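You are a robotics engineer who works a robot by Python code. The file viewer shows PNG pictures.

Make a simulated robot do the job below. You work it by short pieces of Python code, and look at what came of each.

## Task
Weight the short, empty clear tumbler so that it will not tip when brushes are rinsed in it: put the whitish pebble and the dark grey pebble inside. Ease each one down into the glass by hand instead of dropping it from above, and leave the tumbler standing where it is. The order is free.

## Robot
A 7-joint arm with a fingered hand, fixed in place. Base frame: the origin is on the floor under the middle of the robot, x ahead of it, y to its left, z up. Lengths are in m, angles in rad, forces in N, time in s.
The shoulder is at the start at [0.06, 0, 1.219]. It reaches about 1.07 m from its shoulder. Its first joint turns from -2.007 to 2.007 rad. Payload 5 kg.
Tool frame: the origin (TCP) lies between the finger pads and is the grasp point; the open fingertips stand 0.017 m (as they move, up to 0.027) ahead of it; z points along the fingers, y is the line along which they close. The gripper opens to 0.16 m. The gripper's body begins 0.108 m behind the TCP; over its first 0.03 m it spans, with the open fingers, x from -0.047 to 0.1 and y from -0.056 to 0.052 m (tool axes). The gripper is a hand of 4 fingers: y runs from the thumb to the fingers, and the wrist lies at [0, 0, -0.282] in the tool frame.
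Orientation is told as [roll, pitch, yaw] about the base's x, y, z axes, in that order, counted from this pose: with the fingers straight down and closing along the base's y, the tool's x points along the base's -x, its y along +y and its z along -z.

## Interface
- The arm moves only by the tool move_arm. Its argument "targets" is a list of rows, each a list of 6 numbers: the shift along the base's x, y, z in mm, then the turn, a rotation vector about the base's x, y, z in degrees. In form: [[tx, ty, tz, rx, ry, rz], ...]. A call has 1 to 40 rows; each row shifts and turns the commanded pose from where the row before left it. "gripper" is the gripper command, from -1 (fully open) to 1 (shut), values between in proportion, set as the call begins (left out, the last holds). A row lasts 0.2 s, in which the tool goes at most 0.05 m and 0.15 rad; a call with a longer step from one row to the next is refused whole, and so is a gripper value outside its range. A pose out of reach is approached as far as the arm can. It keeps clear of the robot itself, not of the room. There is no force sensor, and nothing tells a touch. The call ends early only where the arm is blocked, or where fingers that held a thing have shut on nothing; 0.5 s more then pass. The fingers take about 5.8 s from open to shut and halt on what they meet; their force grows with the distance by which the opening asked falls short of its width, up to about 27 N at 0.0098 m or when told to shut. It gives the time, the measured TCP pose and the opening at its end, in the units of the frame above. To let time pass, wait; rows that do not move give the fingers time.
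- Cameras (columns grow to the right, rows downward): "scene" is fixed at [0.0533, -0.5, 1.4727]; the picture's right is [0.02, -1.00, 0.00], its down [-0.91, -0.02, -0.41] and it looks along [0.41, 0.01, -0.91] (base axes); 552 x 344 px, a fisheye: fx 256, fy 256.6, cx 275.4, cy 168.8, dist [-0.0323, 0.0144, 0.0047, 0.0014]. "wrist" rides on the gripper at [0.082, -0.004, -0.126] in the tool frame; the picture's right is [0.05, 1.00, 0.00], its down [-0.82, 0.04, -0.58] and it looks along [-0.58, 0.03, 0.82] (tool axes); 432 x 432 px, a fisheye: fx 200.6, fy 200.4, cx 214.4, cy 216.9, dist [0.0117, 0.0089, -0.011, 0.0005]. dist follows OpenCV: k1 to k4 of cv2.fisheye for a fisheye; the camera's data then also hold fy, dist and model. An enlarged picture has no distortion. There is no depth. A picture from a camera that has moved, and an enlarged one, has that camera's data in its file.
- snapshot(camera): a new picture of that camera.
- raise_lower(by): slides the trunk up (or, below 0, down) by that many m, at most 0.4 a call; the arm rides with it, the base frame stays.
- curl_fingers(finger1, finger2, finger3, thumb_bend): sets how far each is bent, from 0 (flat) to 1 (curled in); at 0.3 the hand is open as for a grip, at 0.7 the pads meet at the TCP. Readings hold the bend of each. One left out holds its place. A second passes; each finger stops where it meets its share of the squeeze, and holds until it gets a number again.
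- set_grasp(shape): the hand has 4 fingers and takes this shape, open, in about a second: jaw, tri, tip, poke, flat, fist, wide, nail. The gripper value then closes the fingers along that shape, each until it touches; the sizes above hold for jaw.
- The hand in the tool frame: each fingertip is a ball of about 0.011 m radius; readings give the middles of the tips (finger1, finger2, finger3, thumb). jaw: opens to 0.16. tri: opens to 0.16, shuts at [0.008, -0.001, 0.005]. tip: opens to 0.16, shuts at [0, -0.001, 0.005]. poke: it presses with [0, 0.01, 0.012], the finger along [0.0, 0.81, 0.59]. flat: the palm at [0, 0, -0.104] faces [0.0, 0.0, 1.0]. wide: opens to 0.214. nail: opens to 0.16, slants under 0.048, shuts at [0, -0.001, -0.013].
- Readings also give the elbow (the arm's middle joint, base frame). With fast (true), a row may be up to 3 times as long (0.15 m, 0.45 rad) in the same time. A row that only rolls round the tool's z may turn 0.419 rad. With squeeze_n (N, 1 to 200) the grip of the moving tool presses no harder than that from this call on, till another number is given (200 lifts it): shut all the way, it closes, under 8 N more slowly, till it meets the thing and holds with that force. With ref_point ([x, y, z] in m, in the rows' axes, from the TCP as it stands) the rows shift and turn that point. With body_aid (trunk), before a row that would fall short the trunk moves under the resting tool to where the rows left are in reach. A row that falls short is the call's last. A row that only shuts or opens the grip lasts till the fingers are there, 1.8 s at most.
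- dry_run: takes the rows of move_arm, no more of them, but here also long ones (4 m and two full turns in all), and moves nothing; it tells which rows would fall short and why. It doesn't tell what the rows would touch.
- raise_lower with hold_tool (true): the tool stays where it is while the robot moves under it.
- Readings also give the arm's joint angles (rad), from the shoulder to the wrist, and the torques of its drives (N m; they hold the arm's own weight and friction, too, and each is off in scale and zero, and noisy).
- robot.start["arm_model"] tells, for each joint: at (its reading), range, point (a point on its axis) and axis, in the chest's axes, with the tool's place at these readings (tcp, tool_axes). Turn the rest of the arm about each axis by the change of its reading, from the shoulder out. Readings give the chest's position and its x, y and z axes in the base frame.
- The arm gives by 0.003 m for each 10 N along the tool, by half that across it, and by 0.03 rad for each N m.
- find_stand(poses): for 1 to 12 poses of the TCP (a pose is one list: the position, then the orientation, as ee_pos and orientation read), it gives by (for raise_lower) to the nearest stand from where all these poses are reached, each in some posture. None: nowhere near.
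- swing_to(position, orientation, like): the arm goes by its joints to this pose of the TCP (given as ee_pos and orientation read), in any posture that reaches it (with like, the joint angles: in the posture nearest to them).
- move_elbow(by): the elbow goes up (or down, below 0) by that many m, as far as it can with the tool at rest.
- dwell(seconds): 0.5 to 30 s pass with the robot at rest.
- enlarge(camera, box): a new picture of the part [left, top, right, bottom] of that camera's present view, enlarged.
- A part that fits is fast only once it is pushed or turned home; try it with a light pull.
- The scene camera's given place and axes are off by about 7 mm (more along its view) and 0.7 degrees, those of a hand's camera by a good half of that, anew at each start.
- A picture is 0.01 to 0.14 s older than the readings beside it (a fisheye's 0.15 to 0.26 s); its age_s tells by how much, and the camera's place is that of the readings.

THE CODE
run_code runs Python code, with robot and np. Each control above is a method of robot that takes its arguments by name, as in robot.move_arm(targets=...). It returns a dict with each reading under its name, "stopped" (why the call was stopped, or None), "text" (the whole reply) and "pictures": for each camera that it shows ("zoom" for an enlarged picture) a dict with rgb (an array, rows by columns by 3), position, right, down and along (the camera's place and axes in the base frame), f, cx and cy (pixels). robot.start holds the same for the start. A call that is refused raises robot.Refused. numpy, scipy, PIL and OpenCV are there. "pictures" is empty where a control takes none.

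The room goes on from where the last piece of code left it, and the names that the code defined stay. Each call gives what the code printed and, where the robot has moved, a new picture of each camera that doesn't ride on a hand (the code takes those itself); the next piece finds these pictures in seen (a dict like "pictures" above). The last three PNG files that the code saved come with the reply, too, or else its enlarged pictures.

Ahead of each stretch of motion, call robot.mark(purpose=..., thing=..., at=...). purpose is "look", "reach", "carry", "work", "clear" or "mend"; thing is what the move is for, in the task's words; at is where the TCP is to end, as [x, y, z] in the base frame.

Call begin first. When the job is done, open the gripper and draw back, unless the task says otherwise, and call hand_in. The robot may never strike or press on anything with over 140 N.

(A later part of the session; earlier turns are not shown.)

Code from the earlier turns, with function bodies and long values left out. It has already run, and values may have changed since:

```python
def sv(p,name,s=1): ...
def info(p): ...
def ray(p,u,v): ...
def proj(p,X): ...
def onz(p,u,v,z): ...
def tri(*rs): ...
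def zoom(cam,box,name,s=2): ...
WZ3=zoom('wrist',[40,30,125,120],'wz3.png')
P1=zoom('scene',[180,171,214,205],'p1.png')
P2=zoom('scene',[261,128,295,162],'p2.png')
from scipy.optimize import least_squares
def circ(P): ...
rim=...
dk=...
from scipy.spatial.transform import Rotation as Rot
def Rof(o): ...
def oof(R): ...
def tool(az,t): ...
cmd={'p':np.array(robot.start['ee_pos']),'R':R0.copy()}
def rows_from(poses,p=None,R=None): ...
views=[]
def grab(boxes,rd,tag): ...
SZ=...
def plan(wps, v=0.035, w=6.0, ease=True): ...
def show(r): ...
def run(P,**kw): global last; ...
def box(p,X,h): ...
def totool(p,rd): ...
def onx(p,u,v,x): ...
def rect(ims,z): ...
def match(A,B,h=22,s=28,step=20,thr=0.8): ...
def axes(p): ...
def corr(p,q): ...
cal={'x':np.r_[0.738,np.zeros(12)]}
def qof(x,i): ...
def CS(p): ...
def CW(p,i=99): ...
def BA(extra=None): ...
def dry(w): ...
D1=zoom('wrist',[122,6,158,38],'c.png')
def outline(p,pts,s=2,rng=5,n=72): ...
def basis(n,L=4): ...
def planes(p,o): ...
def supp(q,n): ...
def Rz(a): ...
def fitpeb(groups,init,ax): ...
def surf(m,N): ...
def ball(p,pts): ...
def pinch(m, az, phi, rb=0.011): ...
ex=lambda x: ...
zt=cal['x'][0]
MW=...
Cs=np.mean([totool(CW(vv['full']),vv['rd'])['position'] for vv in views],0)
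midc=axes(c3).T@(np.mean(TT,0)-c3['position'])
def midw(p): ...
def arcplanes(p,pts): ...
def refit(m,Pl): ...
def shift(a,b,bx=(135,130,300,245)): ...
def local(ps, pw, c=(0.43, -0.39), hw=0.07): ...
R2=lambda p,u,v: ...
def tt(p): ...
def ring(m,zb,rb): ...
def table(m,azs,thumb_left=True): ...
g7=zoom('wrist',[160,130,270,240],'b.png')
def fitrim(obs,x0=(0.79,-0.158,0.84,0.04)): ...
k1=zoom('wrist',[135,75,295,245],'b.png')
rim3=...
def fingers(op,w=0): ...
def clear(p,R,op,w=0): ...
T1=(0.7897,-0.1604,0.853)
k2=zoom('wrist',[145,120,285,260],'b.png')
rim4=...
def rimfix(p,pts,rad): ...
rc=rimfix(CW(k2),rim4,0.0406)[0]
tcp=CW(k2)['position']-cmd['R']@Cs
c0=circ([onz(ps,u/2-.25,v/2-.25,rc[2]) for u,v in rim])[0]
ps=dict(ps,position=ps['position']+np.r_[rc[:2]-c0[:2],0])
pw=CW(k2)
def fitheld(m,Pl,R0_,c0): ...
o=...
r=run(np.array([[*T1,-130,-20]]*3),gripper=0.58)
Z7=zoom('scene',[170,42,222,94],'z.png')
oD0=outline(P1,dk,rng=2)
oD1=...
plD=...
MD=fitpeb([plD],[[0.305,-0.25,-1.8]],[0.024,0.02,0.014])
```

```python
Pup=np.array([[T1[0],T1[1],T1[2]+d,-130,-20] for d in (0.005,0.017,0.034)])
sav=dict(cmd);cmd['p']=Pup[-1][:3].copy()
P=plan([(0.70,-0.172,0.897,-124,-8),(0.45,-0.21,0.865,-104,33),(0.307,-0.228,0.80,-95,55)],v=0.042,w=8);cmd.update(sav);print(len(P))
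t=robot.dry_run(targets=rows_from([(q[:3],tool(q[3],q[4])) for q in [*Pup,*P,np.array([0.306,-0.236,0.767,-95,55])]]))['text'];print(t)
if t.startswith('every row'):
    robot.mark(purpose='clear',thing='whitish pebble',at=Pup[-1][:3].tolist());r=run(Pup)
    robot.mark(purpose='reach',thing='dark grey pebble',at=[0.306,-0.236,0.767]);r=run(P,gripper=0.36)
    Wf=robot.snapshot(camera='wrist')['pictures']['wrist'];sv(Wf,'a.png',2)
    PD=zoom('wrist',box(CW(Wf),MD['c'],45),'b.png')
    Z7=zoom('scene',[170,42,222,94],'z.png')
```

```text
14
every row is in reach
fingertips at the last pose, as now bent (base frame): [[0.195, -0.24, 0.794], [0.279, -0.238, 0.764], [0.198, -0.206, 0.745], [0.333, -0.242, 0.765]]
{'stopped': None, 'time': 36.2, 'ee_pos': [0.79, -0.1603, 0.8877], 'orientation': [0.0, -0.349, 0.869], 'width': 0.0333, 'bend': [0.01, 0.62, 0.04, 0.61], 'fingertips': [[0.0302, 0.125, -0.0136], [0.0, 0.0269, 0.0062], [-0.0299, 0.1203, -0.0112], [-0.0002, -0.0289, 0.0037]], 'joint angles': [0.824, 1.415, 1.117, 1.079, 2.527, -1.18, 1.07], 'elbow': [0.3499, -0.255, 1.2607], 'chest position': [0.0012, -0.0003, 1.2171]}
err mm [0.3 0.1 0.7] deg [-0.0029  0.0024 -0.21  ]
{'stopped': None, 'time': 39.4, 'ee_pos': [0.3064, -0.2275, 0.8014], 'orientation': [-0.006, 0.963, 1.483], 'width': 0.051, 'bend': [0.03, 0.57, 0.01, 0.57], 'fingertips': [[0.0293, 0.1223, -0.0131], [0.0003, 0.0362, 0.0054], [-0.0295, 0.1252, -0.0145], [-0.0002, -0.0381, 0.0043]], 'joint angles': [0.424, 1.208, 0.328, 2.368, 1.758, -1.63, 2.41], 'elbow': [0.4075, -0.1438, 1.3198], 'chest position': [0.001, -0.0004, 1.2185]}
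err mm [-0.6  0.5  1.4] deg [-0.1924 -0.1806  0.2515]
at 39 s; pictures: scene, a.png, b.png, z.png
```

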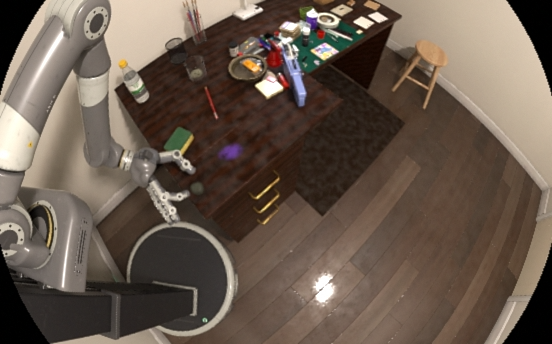

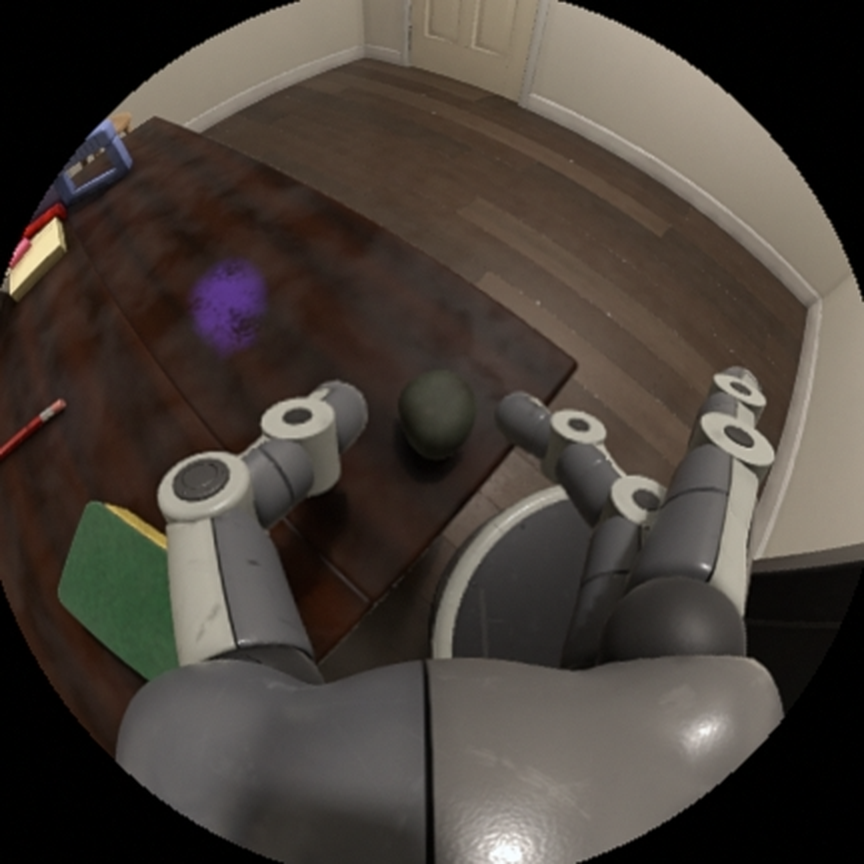

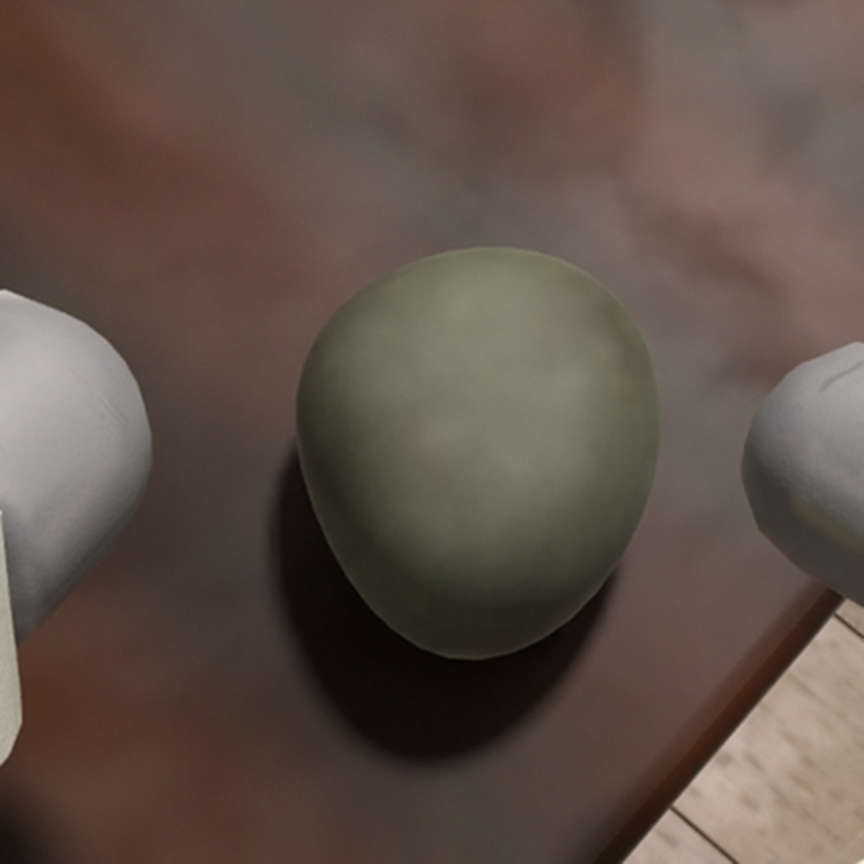

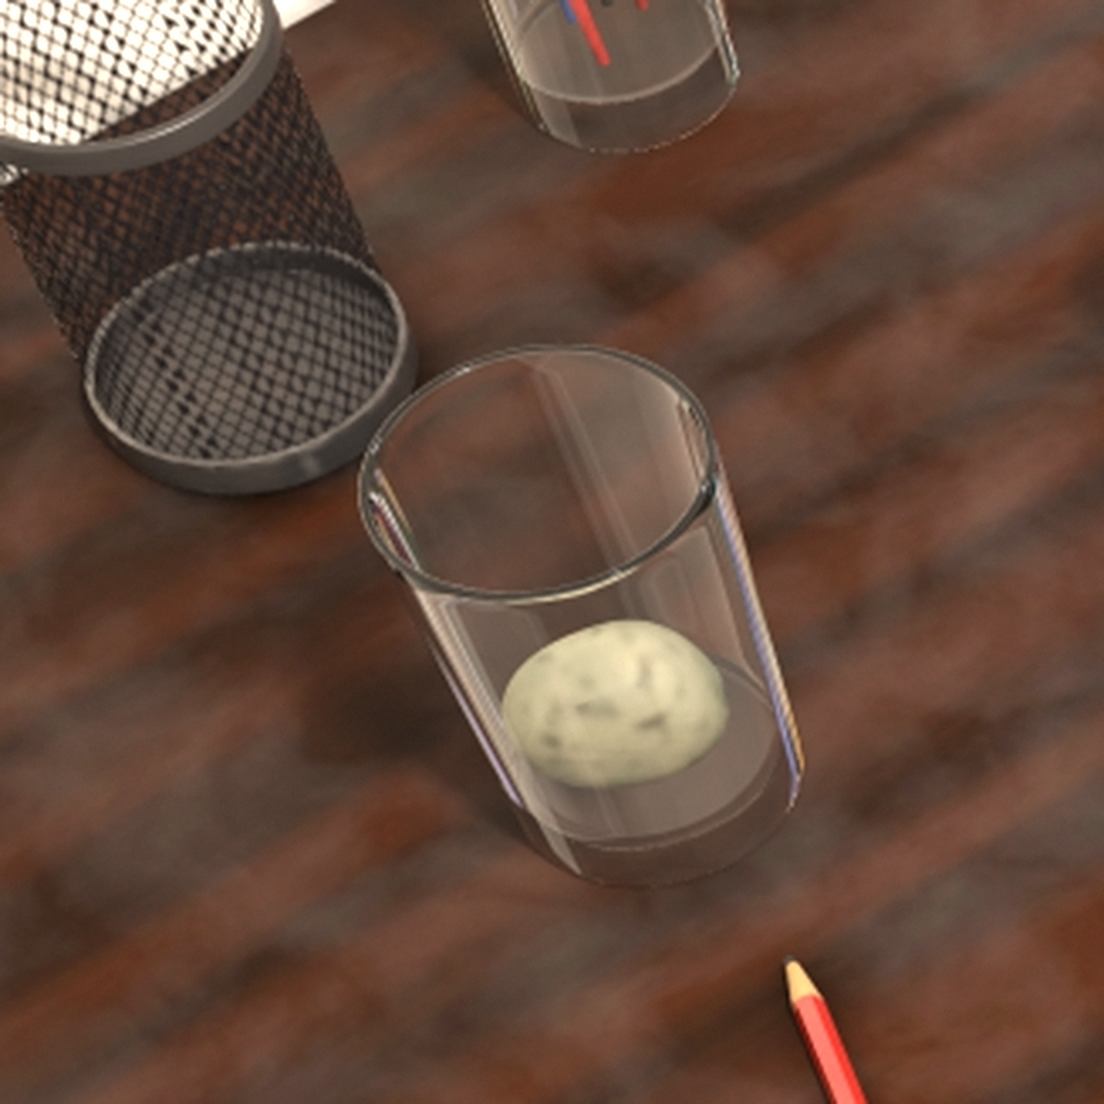

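```python
v=grab([box(Wf,[0.36,-0.33,zt],50),box(Wf,[0.46,-0.36,zt],50),box(Wf,[0.47,-0.25,zt],45),box(Wf,[0.29,-0.29,zt],45)],r,'preD')
Rs=BA(ex);zt=cal['x'][0]
oD2=outline(PD,[(296,420),(310,350),(355,298),(420,260),(490,246),(570,265),(630,318),(660,420),(643,510),(605,583),(540,640),(470,660),(405,638),(350,575),(312,497)],rng=2.5)
plD=[planes(CS(P1),oD0),planes(CW(D1,1),oD1),planes(CW(PD,4),oD2),planes(CW(PD,4),oD2)]
MD=fitpeb([plD],[[0.305,-0.25,-1.7]],[0.024,0.02,0.014]);print(surf(MD,np.array([[0,0,1.]])))
table(MD,(-108,-75))
c3=CW(PD,4);mnow=c3['position']+axes(c3)@midc;print('mid now',mnow,midw(PD))
```

```text
0 1 220 med mm 0.35
0 2 207 med mm 0.34
0 3 105 med mm 0.4
0 4 87 med mm 0.42
0 5 116 med mm 0.58
1 2 193 med mm 0.31
1 3 63 med mm 0.39
1 4 61 med mm 0.6
1 5 109 med mm 0.58
2 3 34 med mm 0.4
2 4 29 med mm 0.68
2 5 76 med mm 0.43
3 4 67 med mm 0.35
3 5 62 med mm 0.51
4 5 74 med mm 0.5
z 0.7510923411650093 0.000291710950236846
[[-0.0005 -0.0031 -0.0085  0.0038 -0.007  -0.0038]
 [-0.0023 -0.0029 -0.0087 -0.0062 -0.0006 -0.0005]
 [ 0.0005 -0.0012  0.0003  0.0037  0.0013 -0.0006]
 [ 0.0009  0.0004  0.0006  0.0032 -0.0001  0.001 ]
 [ 0.0002  0.0014  0.0007  0.0017 -0.0005 -0.0056]
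 [ 0.0008  0.0013  0.0003  0.0045  0.0022 -0.0014]
 [-0.0025 -0.002  -0.002  -0.0133 -0.0029  0.0065]]
[0.0008 0.0009 0.0018 0.0008 0.0009 0.0012 0.0006 0.0004 0.0007 0.0008
 0.0007 0.0013]
pose [ 0.3036 -0.2479 -1.7141  0.7638] axes [ 0.0235  0.0203  0.0149 -0.0179 -0.0806] rms 0.6046625421925949
[[ 0.3009 -0.2526  0.7781]]
1 8 az -95.7 off 2.0 sep 59.2 mid [ 0.3053 -0.2461  0.764 ] elev [3.2 2.3]
1 10 az -93.0 off 3.3 sep 58.7 mid [ 0.3052 -0.2447  0.764 ] elev [3.1 2.3]
1 12 az -94.8 off 5.0 sep 58.2 mid [ 0.3054 -0.2431  0.764 ] elev [3.1 2.2]
1 14 az -94.6 off 6.4 sep 57.6 mid [ 0.3055 -0.2417  0.764 ] elev [3.1 2.1]
1 16 az -94.4 off 7.7 sep 56.9 mid [ 0.3056 -0.2403  0.764 ] elev [3.1 2.1]
1 18 az -95.6 off 9.1 sep 56.1 mid [ 0.3059 -0.2391  0.764 ] elev [3.1 2. ]
1 20 az -95.4 off 10.4 sep 55.2 mid [ 0.306  -0.2377  0.764 ] elev [3.1 1.9]
1 24 az -96.4 off 13.0 sep 53.1 mid [ 0.3064 -0.2351  0.764 ] elev [3.1 1.7]
1 28 az -97.3 off 15.6 sep 50.7 mid [ 0.307  -0.2326  0.764 ] elev [3.1 1.6]
-1 8 az -85.6 off -6.8 sep 59.2 mid [ 0.3052 -0.2546  0.764 ] elev [3.2 2.9]
-1 10 az -86.9 off -7.9 sep 58.9 mid [ 0.3051 -0.2558  0.764 ] elev [3.3 3. ]
-1 12 az -87.0 off -9.1 sep 58.5 mid [ 0.3052 -0.2569  0.764 ] elev [3.4 3. ]
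-1 14 az -87.1 off -10.1 sep 58.0 mid [ 0.3052 -0.258   0.764 ] elev [3.4 3. ]
-1 16 az -86.1 off -11.2 sep 57.5 mid [ 0.3054 -0.259   0.764 ] elev [3.4 3.1]
-1 18 az -86.2 off -12.2 sep 56.9 mid [ 0.3055 -0.26    0.764 ] elev [3.5 3.2]
-1 20 az -92.4 off -13.2 sep 56.2 mid [ 0.3045 -0.2612  0.764 ] elev [3.8 3.1]
-1 24 az -90.4 off -15.1 sep 54.7 mid [ 0.3048 -0.263   0.764 ] elev [3.8 3.2]
-1 28 az -89.4 off -16.7 sep 53.2 mid [ 0.305  -0.2647  0.764 ] elev [3.9 3.3]
mid now [ 0.3107 -0.2319  0.8016] [ 0.3076 -0.2326  0.8   ]
at 39 s; pictures: 136_zoom.png, 137_zoom.png, 138_zoom.png
```

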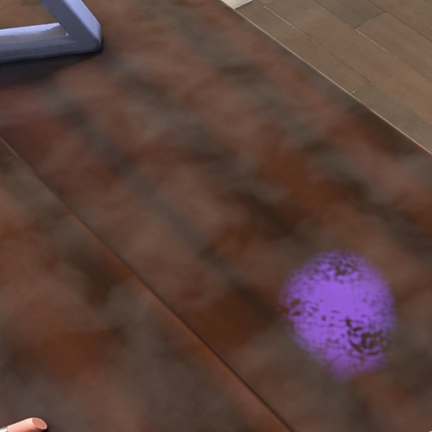

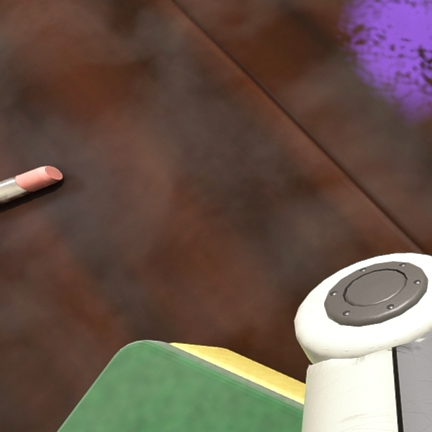

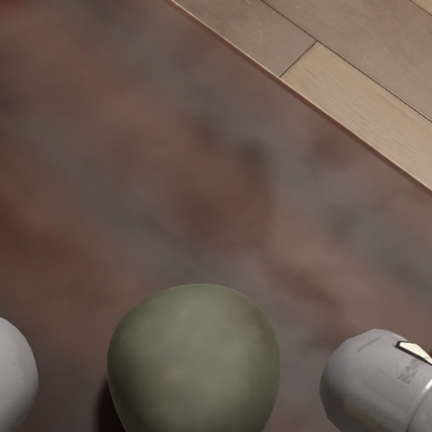

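```python
def BA2(loose):
    x0=cal['x'].copy();z=x0[0];sets=[SZ+[P1,P2]]+[v['z'] for v in views]
    cs=[[corr(p,qof(x0,i)) for p in s] for i,s in enumerate(sets)];Rs=[rect(s,z) for s in cs];obs=[]
    for i in range(len(sets)):
        for j in range(i+1,len(sets)):
            M=match(Rs[i],Rs[j])
            if len(M)<3: continue
            zz=np.full((len(M),1),z)
            obs.append((i,j,(np.c_[M[:,:2],zz]-cs[i][0]['position'])@axes(cs[i][0]),(np.c_[M[:,2:],zz]-cs[j][0]['position'])@axes(cs[j][0])))
    def hit(x,i,d):
        c=corr(sets[i][0],qof(x,i));D=d@axes(c).T;return (c['position']+D*((x[0]-c['position'][2])/D[:,2])[:,None])[:,:2]
    sig=np.r_[[.007]*3,[.012]*3,[.004]*3,[.007]*3,np.concatenate([np.array([.0006]*3+[.0015]*3)*(30 if k in loose else 1) for k in range(len(views))])]
    def f(x):
        e=np.concatenate([(hit(x,i,a)-hit(x,j,b)).ravel()/0.0008 for i,j,a,b in obs]);return np.r_[np.sign(e)*np.sqrt(2*np.log1p(e*e/2)),x[1:]/sig,ex(x)]
    cal['x']=least_squares(f,x0,x_scale=0.003).x;print(cal['x'][1:].reshape(-1,6))
BA2([4]);zt=cal['x'][0]
plD=[planes(CS(P1),oD0),planes(CW(D1,1),oD1),planes(CW(PD,4),oD2),planes(CW(PD,4),oD2)]
MD=fitpeb([plD],[[0.305,-0.25,-1.7]],[0.024,0.02,0.014]);print(surf(MD,np.array([[0,0,1.]])))
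table(MD,(-108,-75))
B,a2=pinch(MD,-95,15,0.010);print(B,a2)
print('mid now',midw(PD),'by cmd',cmd['p']+cmd['R']@[0,-0.002,0.005],'check white',midw(g7))
tgt=np.r_[B.mean(0)[:2],0.7638];G=cmd['p']+tgt-midw(PD);print(G)
if np.linalg.norm(G-[0.305,-0.236,0.766])<0.005:
    robot.mark(purpose='reach',thing='dark grey pebble',at=G.tolist());p0=cmd['p'].copy()
    r=run(np.array([[*(p0[:2]+(G-p0)[:2]*min(1,s*1.5)),p0[2]+(G[2]-p0[2])*s,-95,55] for s in (0.15,0.42,0.68,0.86,0.96,1)]))
    d1=zoom('wrist',[160,130,270,240],'a.png');print(midw(d1),r['joint torques'])
```

```text
[[-0.0003 -0.0024 -0.0058  0.0052 -0.0077 -0.001 ]
 [-0.0022 -0.0012 -0.0068 -0.0007 -0.001   0.0012]
 [-0.0006 -0.0004  0.0001 -0.0004  0.0004  0.001 ]
 [ 0.0006  0.0003  0.0001 -0.0002 -0.0009  0.0023]
 [-0.0003  0.0003 -0.0001 -0.0012 -0.0006 -0.0036]
 [ 0.0003 -0.0002 -0.0002  0.0018  0.001   0.0003]
 [-0.0035 -0.0042 -0.0044 -0.0224 -0.0022  0.0071]]
pose [ 0.3049 -0.2479 -1.7162  0.7636] axes [ 0.0235  0.0202  0.0147 -0.0083 -0.0902] rms 0.6136366055154531
[[ 0.3044 -0.2529  0.7777]]
1 8 az -93.7 off 2.2 sep 59.1 mid [ 0.306  -0.2458  0.7639] elev [2.9 1. ]
1 10 az -93.6 off 3.5 sep 58.7 mid [ 0.3061 -0.2445  0.7639] elev [2.9 1. ]
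1 12 az -93.5 off 4.9 sep 58.2 mid [ 0.3062 -0.2431  0.7639] elev [2.8 1. ]
1 14 az -93.3 off 6.2 sep 57.6 mid [ 0.3062 -0.2418  0.7639] elev [2.8 1. ]
1 16 az -94.5 off 7.6 sep 56.9 mid [ 0.3065 -0.2405  0.7639] elev [2.7 1. ]
1 18 az -94.3 off 8.9 sep 56.1 mid [ 0.3066 -0.2391  0.7639] elev [2.7 1. ]
1 20 az -95.5 off 10.3 sep 55.3 mid [ 0.3069 -0.2378  0.7639] elev [2.7 1.1]
1 24 az -96.5 off 12.9 sep 53.2 mid [ 0.3073 -0.2352  0.7639] elev [2.7 1.1]
1 28 az -97.5 off 15.5 sep 50.8 mid [ 0.3079 -0.2327  0.7639] elev [2.7 1.2]
-1 8 az -87.4 off -7.1 sep 59.2 mid [ 0.3059 -0.255   0.7639] elev [3.3 1.4]
-1 10 az -87.5 off -8.3 sep 58.9 mid [ 0.306  -0.2562  0.7639] elev [3.4 1.5]
-1 12 az -86.6 off -9.3 sep 58.5 mid [ 0.3061 -0.2572  0.7639] elev [3.5 1.6]
-1 14 az -83.6 off -10.3 sep 58.0 mid [ 0.3065 -0.2581  0.7639] elev [3.4 1.7]
-1 16 az -93.7 off -11.3 sep 57.5 mid [ 0.3052 -0.2593  0.7639] elev [4.1 1.5]
-1 18 az -91.7 off -12.3 sep 56.9 mid [ 0.3055 -0.2603  0.7639] elev [4.1 1.6]
-1 20 az -90.7 off -13.3 sep 56.3 mid [ 0.3056 -0.2612  0.7639] elev [4.2 1.7]
-1 24 az -90.6 off -15.0 sep 54.9 mid [ 0.3056 -0.263   0.7639] elev [4.5 1.8]
-1 28 az -89.7 off -16.7 sep 53.3 mid [ 0.3058 -0.2646  0.7639] elev [4.6 2. ]
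[[ 0.334  -0.2436  0.7631]
 [ 0.2772 -0.2379  0.7627]] 264.25424706928817
mid now [ 0.3075 -0.2325  0.7979] by cmd [ 0.3086 -0.2323  0.7971] check white [ 0.4127 -0.428   0.7629]
[ 0.3051 -0.2363  0.7659]
{'stopped': None, 'time': 40.8, 'ee_pos': [0.3052, -0.2372, 0.7666], 'orientation': [-0.005, 0.96, 1.481], 'width': 0.051, 'bend': [0.03, 0.57, 0.01, 0.57], 'fingertips': [[0.0293, 0.1223, -0.0131], [0.0003, 0.0362, 0.0054], [-0.0295, 0.1252, -0.0145], [-0.0002, -0.0381, 0.0043]], 'joint angles': [0.428, 1.299, 0.291, 2.295, 1.71, -1.627, 2.423], 'elbow': [0.4124, -0.1485, 1.2873], 'chest position': [-0.0004, 0.0006, 1.2183]}
err mm [ 0.1216 -0.92    0.7129] deg [-0.0185 -0.1633  0.0897]
[ 0.3068 -0.2406  0.7628] [-3.33, -15.11, 1.33, 0.59, 0.37, -0.79, -0.34]
at 41 s; pictures: scene, a.png
```

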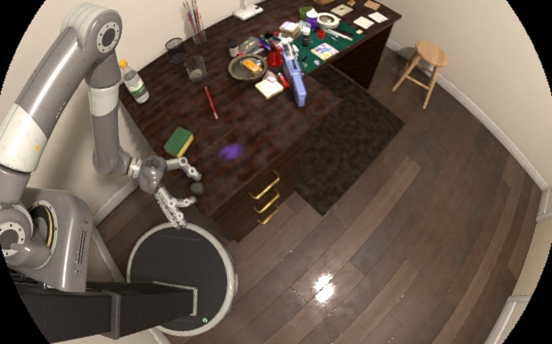

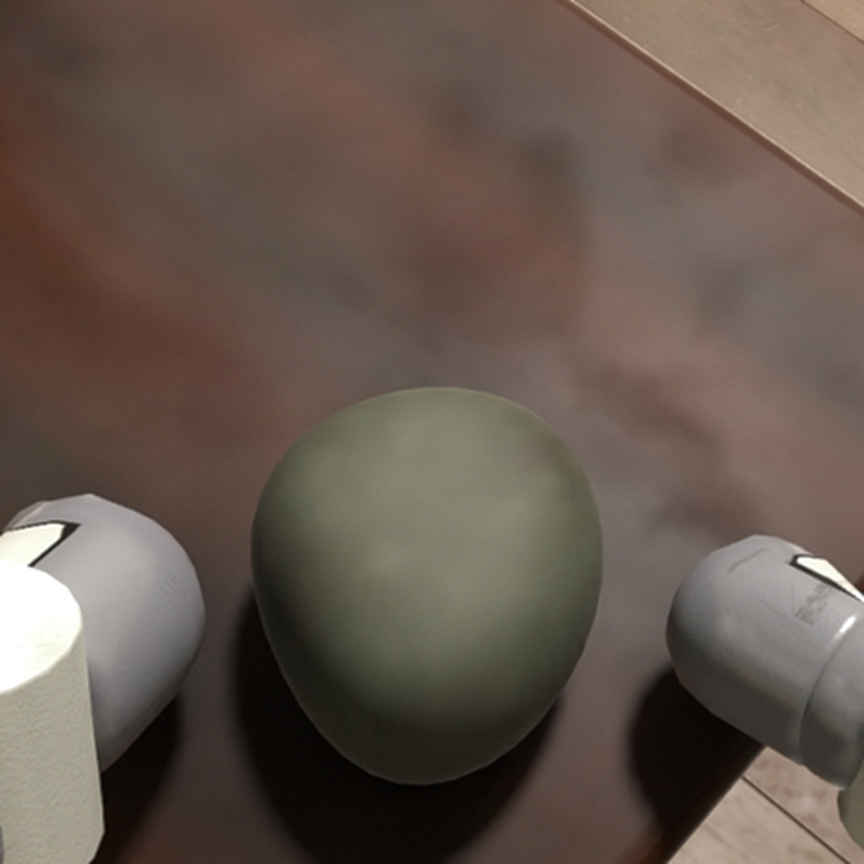

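```python
oD3=outline(d1,[(251,550),(262,490),(300,440),(365,400),(440,387),(515,405),(572,455),(602,560),(588,640),(550,710),(490,765),(420,785),(355,765),(300,700),(265,625)],rng=2)
MD2=refit(MD,[planes(CW(d1),oD3)]);B,a2=pinch(MD2,-94.5,15.5,0.010);dG=B.mean(0)-midw(d1);print(a2,dG)
u=np.array([np.cos(np.radians(-95)),np.sin(np.radians(-95)),0]);along=np.clip(dG@u,-0.0025,0.001)
G=G+along*u-0.0007*cmd['R'][:,1]+[0,0,0.0004];print(along,G)
robot.mark(purpose='reach',thing='dark grey pebble',at=G.tolist())
r=run(np.array([[*G,-95,55]]*8),gripper=1,squeeze_n=12)
d2=zoom('wrist',[160,130,270,240],'a.png')
r=robot.dwell(seconds=0.5);show(r);print(r['joint torques'])
d3=zoom('wrist',[160,130,270,240],'b.png');print(shift(d2,d3,(115,175,315,245)))
```

```text
[ 0.3066 -0.2461 -1.715 ] 0.3307273398821668
264.9396006852984 [0.0005 0.0021 0.0001]
-0.0020901077469214556 [ 0.306  -0.2343  0.7663]
{'stopped': 'stopped in row 8: the held thing left the tool; the commanded pose is now the measured one', 'time': 42.9, 'ee_pos': [0.3057, -0.2348, 0.7662], 'orientation': [-0.002, 0.961, 1.481], 'width': 0.0157, 'bend': [0.13, 0.71, 0.22, 0.66], 'fingertips': [[0.0303, 0.1107, -0.003], [-0.0004, 0.0116, 0.0044], [-0.0308, 0.1009, 0.0025], [0.0005, -0.0188, 0.002]], 'joint angles': [0.422, 1.299, 0.295, 2.295, 1.716, -1.625, 2.423], 'elbow': [0.4146, -0.1456, 1.285], 'chest position': [-0.0003, 0.0004, 1.2183]}
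err mm [-0.2579 -0.5412 -0.0871] deg [-0.0668 -0.06   -0.051 ]
{'stopped': None, 'time': 43.4, 'ee_pos': [0.3058, -0.2348, 0.7662], 'orientation': [-0.002, 0.961, 1.481], 'width': 0.0134, 'bend': [0.16, 0.7, 0.21, 0.67], 'fingertips': [[0.0302, 0.1081, -0.0008], [-0.0004, 0.0116, 0.0044], [-0.0297, 0.1022, 0.0016], [-0.0001, -0.0175, 0.0024]], 'joint angles': [0.422, 1.297, 0.295, 2.295, 1.716, -1.625, 2.423], 'elbow': [0.4146, -0.1456, 1.285], 'chest position': [-0.0003, 0.0004, 1.2183]}
[-2.39, -16.92, 2.38, 0.52, 0.55, -1.13, -0.16]
[-0.5288 -1.9406]
at 43 s; pictures: scene, a.png, b.png
```

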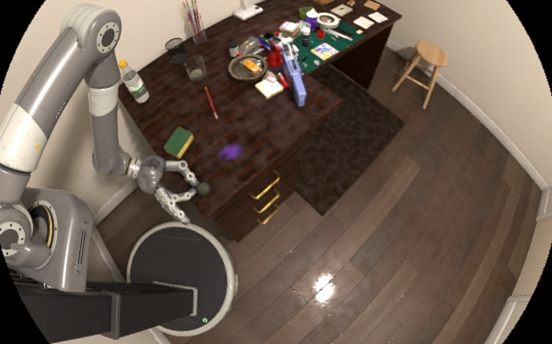

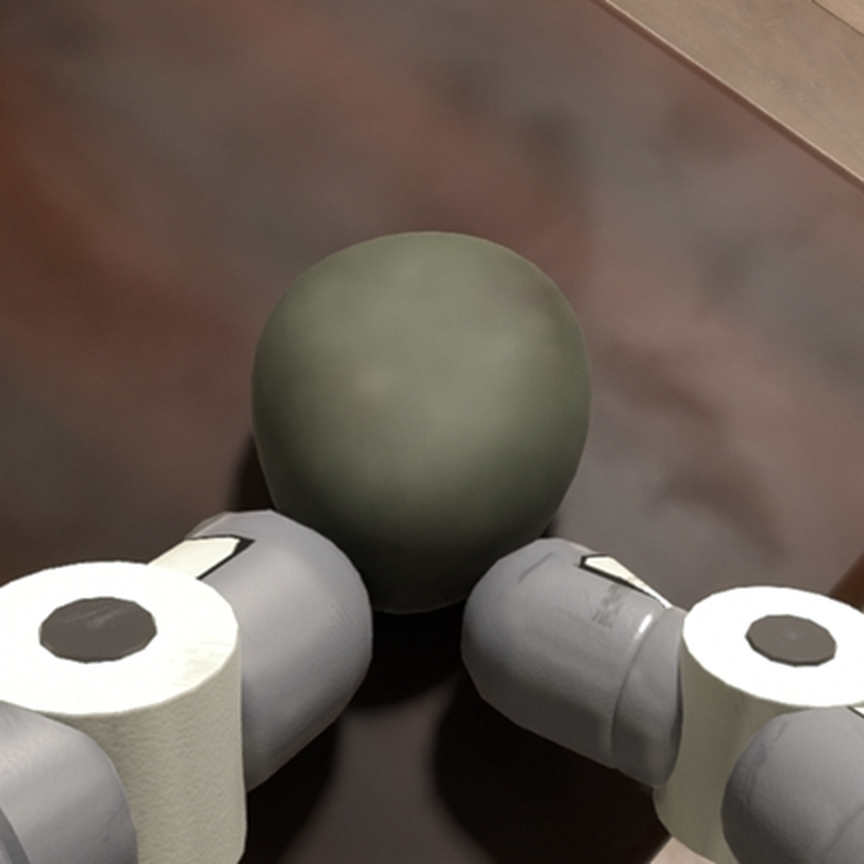

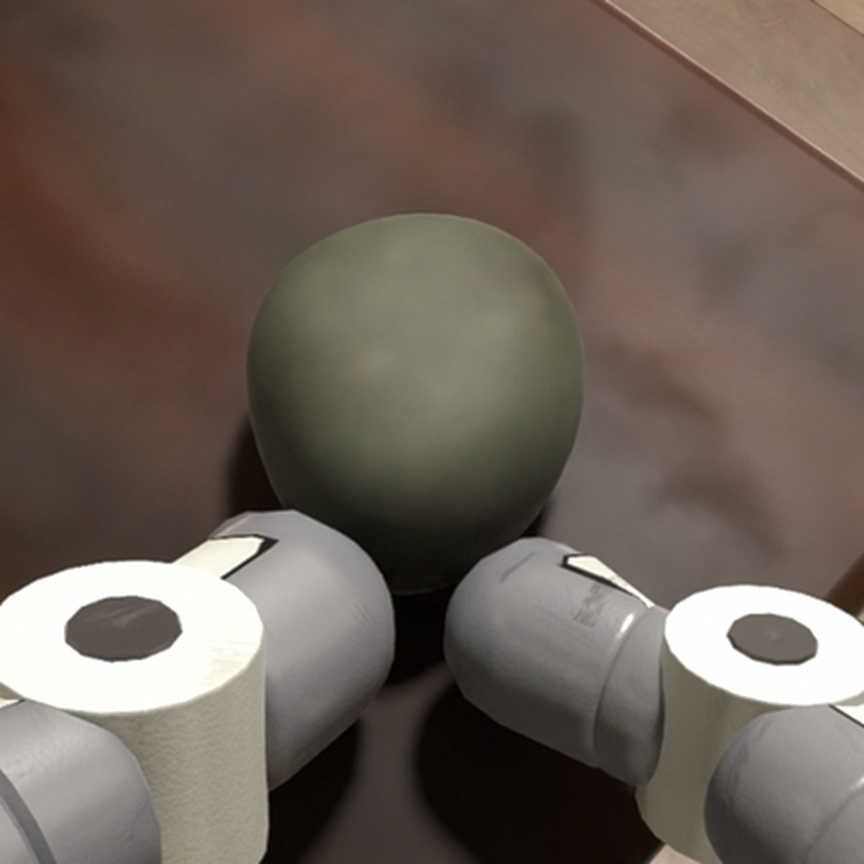

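```python
cmd['p']=np.array(r['ee_pos']);cmd['R']=tool(-95,55)
MD3=refit(MD,[arcplanes(CW(d3),[(278,505),(256,440),(247,370),(262,305),(305,255),(365,222),(430,213),(500,235),(555,280),(583,370),(570,455),(532,530)])])
B,a2=pinch(MD3,-94,8.5,0.010);dG=B.mean(0)-midw(d3);dG[2]=0;dG+=0.001*u;print(a2,dG)
p0=cmd['p'].copy();G=p0+dG
robot.mark(purpose='mend',thing='dark grey pebble',at=G.tolist())
r=run(np.array([[*(p0+dG*s),-95,55] for s in (0,0.04,0.15,0.33,0.56,0.78,0.93,1)]),gripper=0.37)
d4=zoom('wrist',[160,130,270,240],'a.png');print(midw(d4),r['joint torques'])
```

```text
[ 0.3064 -0.265  -1.746 ] 0.2370067251406518
265.88586203698014 [ 0.0002 -0.0258  0.    ]
{'stopped': None, 'time': 46.1, 'ee_pos': [0.3054, -0.2607, 0.7675], 'orientation': [-0.002, 0.961, 1.481], 'width': 0.0483, 'bend': [0.03, 0.57, 0.03, 0.58], 'fingertips': [[0.0304, 0.1224, -0.0118], [-0.0002, 0.0355, 0.006], [-0.031, 0.1221, -0.0125], [0.0, -0.0384, 0.0048]], 'joint angles': [0.478, 1.286, 0.269, 2.292, 1.653, -1.613, 2.388], 'elbow': [0.4055, -0.1666, 1.2887], 'chest position': [0.0007, 0.0004, 1.2183]}
err mm [-0.5999 -0.1052  1.3   ] deg [-0.0668 -0.06   -0.051 ]
[ 0.3065 -0.2633  0.7644] [-3.32, -15.52, 1.21, -0.21, 0.62, -1.1, -0.05]
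at 46 s; pictures: scene, a.png
```

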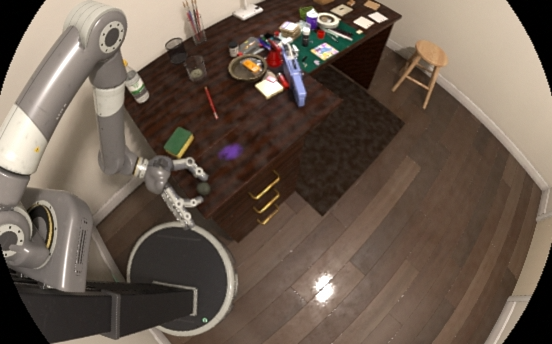

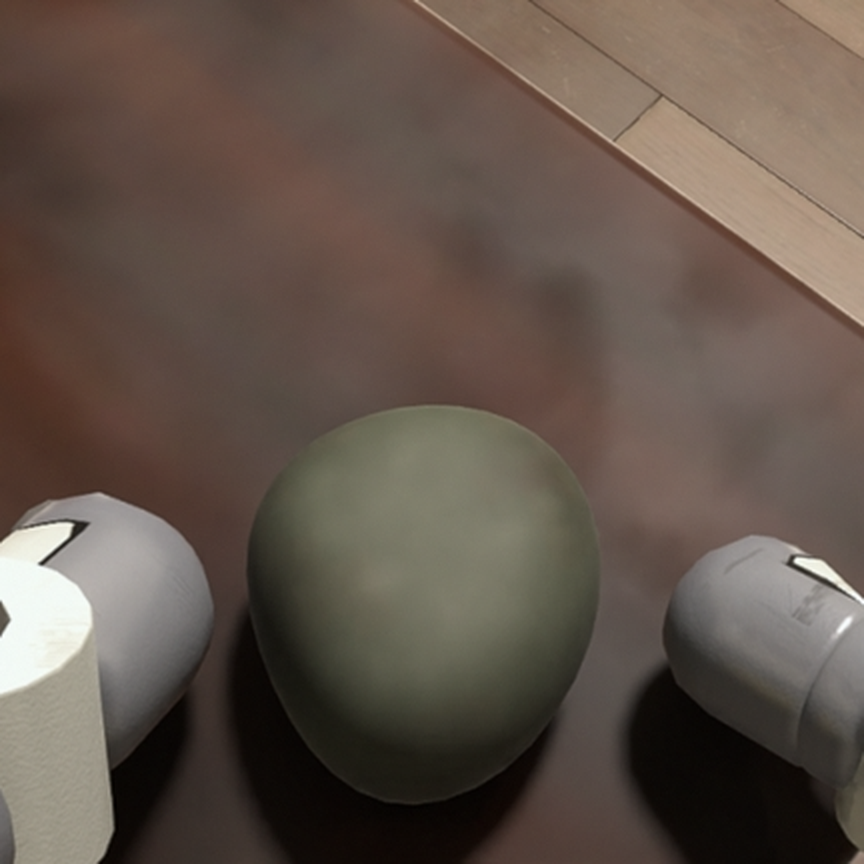

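```python
G=G-0.001*cmd['R'][:,1]+[0,0,-0.0005]
r=run(np.array([[*G,-95,55]]*8),gripper=1,squeeze_n=12)
d2=zoom('wrist',[160,130,270,240],'a.png')
if not r['stopped']:
    r=robot.dwell(seconds=0.5);show(r);print(r['joint torques'])
    d3=zoom('wrist',[160,130,270,240],'b.png');print(shift(d2,d3,(115,185,315,250)))
```

```text
{'stopped': None, 'time': 48.0, 'ee_pos': [0.3071, -0.2589, 0.7661], 'orientation': [-0.012, 0.963, 1.474], 'width': 0.0331, 'bend': [0.18, 0.63, 0.18, 0.61], 'fingertips': [[0.0295, 0.1031, 0.0019], [-0.0003, 0.0251, 0.0062], [-0.0307, 0.1028, 0.0021], [-0.0005, -0.0316, 0.0031]], 'joint angles': [0.475, 1.288, 0.267, 2.286, 1.651, -1.613, 2.391], 'elbow': [0.407, -0.1667, 1.289], 'chest position': [0.0006, 0.0003, 1.2183]}
err mm [0.1039 1.7819 0.4   ] deg [-0.2113 -0.3757  0.0178]
{'stopped': None, 'time': 48.6, 'ee_pos': [0.3071, -0.2589, 0.7661], 'orientation': [-0.012, 0.963, 1.474], 'width': 0.0331, 'bend': [0.19, 0.63, 0.19, 0.61], 'fingertips': [[0.0297, 0.1017, 0.0023], [-0.0003, 0.0251, 0.0062], [-0.0302, 0.1024, 0.0024], [-0.0005, -0.0316, 0.0031]], 'joint angles': [0.475, 1.288, 0.267, 2.286, 1.651, -1.613, 2.391], 'elbow': [0.407, -0.1667, 1.289], 'chest position': [0.0006, 0.0003, 1.2183]}
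[-2.94, -14.67, 1.04, 0.82, 0.83, -0.18, -0.2]
[-0.014   0.0006]
at 49 s; pictures: scene, a.png, b.png
```

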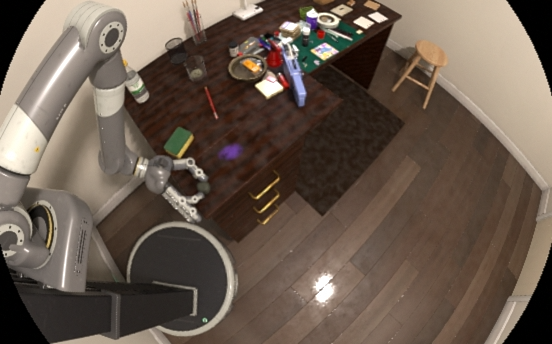

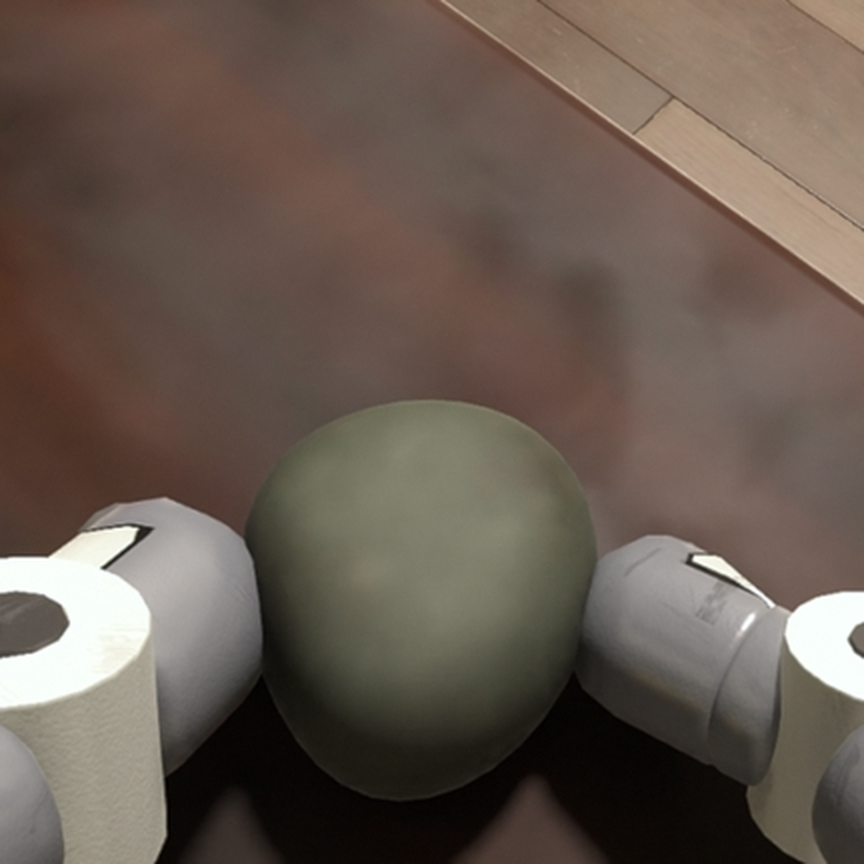

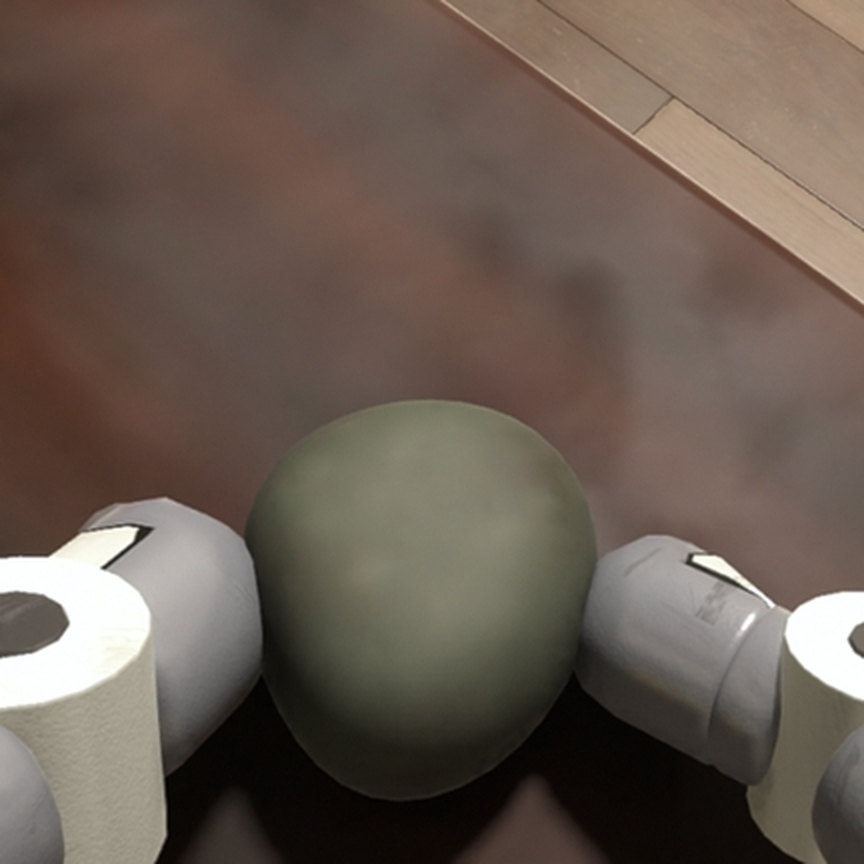

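```python
robot.mark(purpose='carry',thing='dark grey pebble',at=[0.7897,-0.1604,0.854])
r=run(np.array([[G[0]+e,G[1],G[2]+d,-95,55] for d,e in ((0.003,0),(0.009,0),(0.018,0.001),(0.027,0.004))]))
d5=zoom('wrist',[160,130,270,240],'b.png');print(shift(d3,d5,(115,185,315,250)))
H3=zoom('scene',[170,150,230,210],'h.png')
Z7=zoom('scene',[170,42,222,94],'z.png',1)
```

```text
{'stopped': None, 'time': 49.8, 'ee_pos': [0.3098, -0.2607, 0.7921], 'orientation': [-0.002, 0.957, 1.485], 'width': 0.0326, 'bend': [0.16, 0.62, 0.16, 0.61], 'fingertips': [[0.03, 0.1073, -0.0004], [-0.0002, 0.0253, 0.0061], [-0.0295, 0.107, -0.0013], [0.0002, -0.0282, 0.0038]], 'joint angles': [0.478, 1.21, 0.281, 2.337, 1.674, -1.59, 2.354], 'elbow': [0.3995, -0.1602, 1.3207], 'chest position': [0.0006, 0.0002, 1.2183]}
err mm [-1.1961 -0.0181 -0.6   ] deg [ 0.1616 -0.0801  0.178 ]
[ 1.159  -0.1548]
at 50 s; pictures: scene, b.png, h.png, z.png
```

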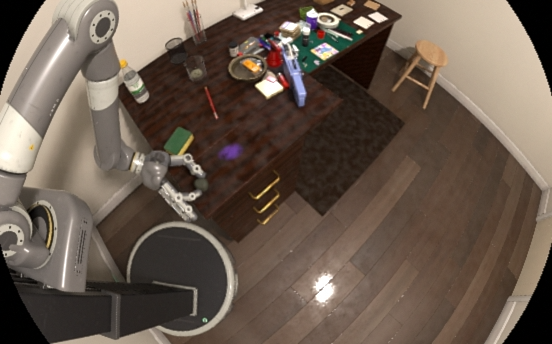

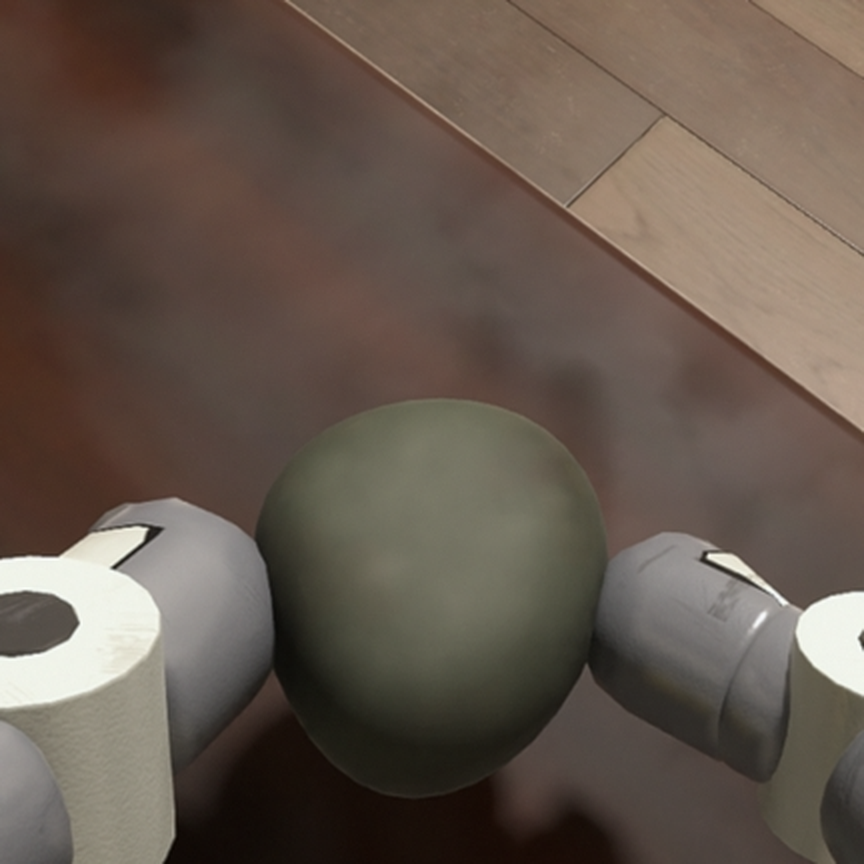

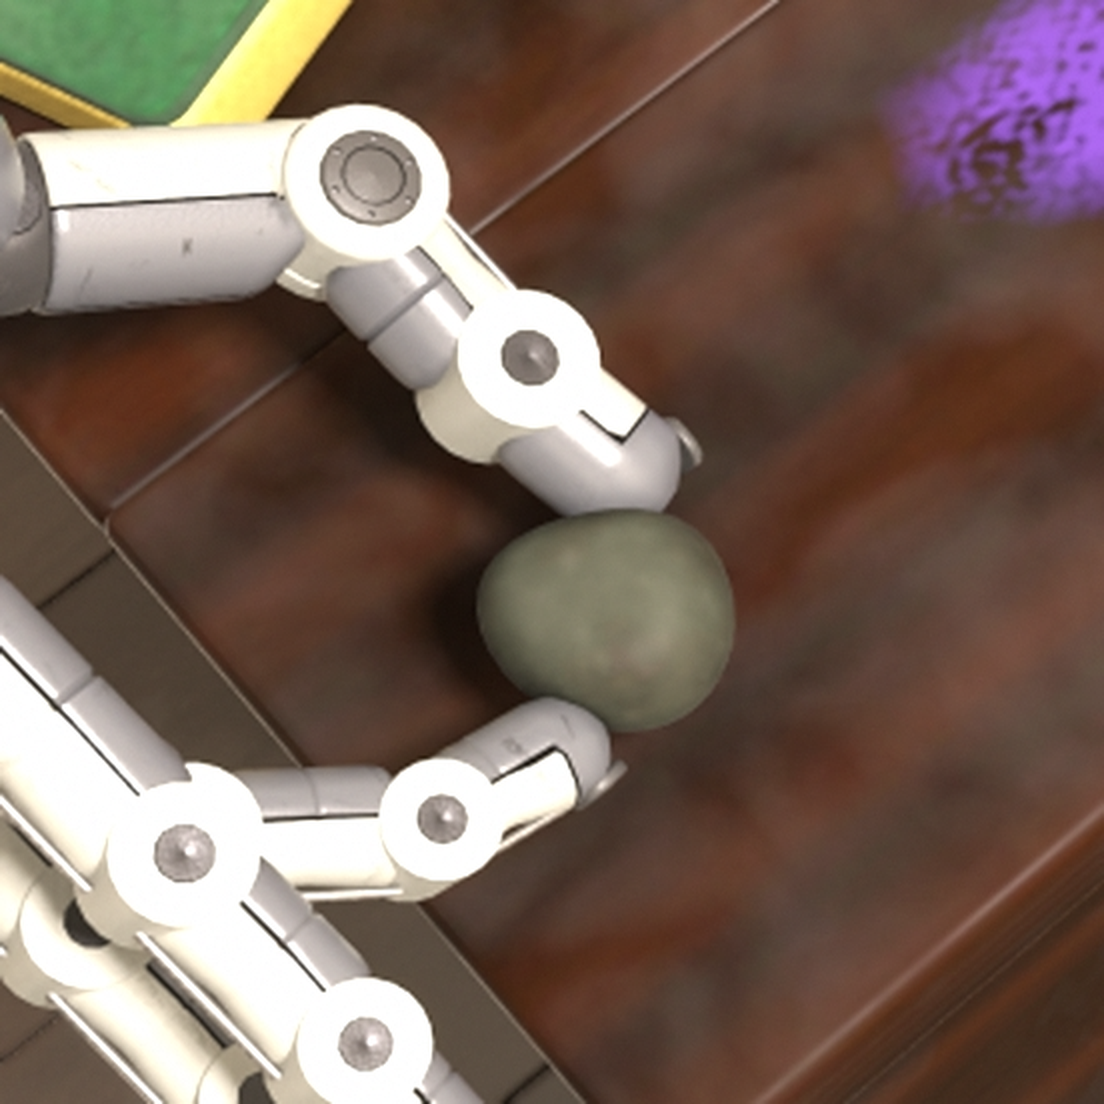

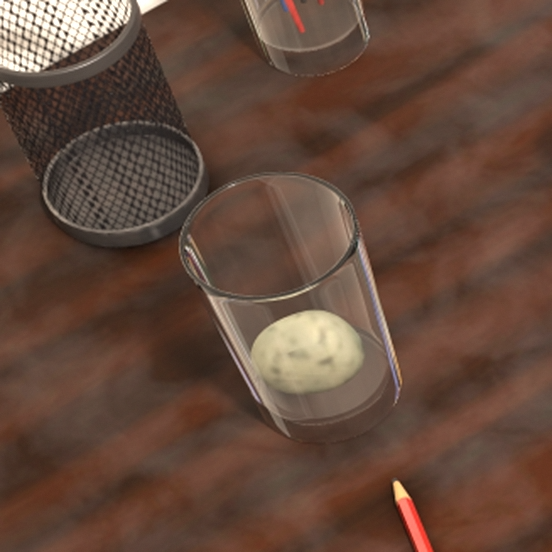

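```python
P=plan([(0.50,-0.225,0.835,-108,26),(0.70,-0.18,0.892,-124,-7),(0.7897,-0.1604,0.888,-130,-20)],v=0.033,w=6.5);print(len(P))
t=robot.dry_run(targets=rows_from([(q[:3],tool(q[3],q[4])) for q in [*P,np.array([0.7897,-0.1604,0.85,-130,-20])]]))['text'];print(t)
if t.startswith('every row'):
    robot.mark(purpose='carry',thing='dark grey pebble',at=[0.7897,-0.1604,0.854]);r=run(P);print(r['joint torques'])
    k5=zoom('wrist',[135,75,295,245],'b.png');print(midw(k5))
    d6=robot.enlarge(camera='wrist',box=[160,130,270,240])['pictures']['zoom'];print(shift(d5,d6,(115,185,315,250)))
    Z7=zoom('scene',[160,25,228,93],'z.png')
```

```text
17
every row is in reach
fingertips at the last pose, as now bent (base frame): [[0.689, -0.112, 0.841], [0.77, -0.141, 0.845], [0.725, -0.069, 0.861], [0.812, -0.177, 0.847]]
{'stopped': None, 'time': 53.8, 'ee_pos': [0.7877, -0.1599, 0.8879], 'orientation': [-0.004, -0.345, 0.875], 'width': 0.0337, 'bend': [0.15, 0.63, 0.15, 0.61], 'fingertips': [[0.0303, 0.1078, -0.001], [-0.0002, 0.0253, 0.0061], [-0.0302, 0.1077, -0.0014], [0.0002, -0.0282, 0.0038]], 'joint angles': [0.82, 1.398, 1.089, 1.087, 2.548, -1.159, 1.052], 'elbow': [0.3481, -0.2583, 1.2674], 'chest position': [0.0004, 0.0005, 1.2181]}
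err mm [-2.   0.5 -0.1] deg [-0.317  -0.0157  0.0559]
[-3.28, -25.6, 15.25, -6.97, 0.52, 0.52, -0.08]
[ 0.7899 -0.1607  0.8828]
[3.4477 2.7001]
at 54 s; pictures: scene, b.png, z.png
```

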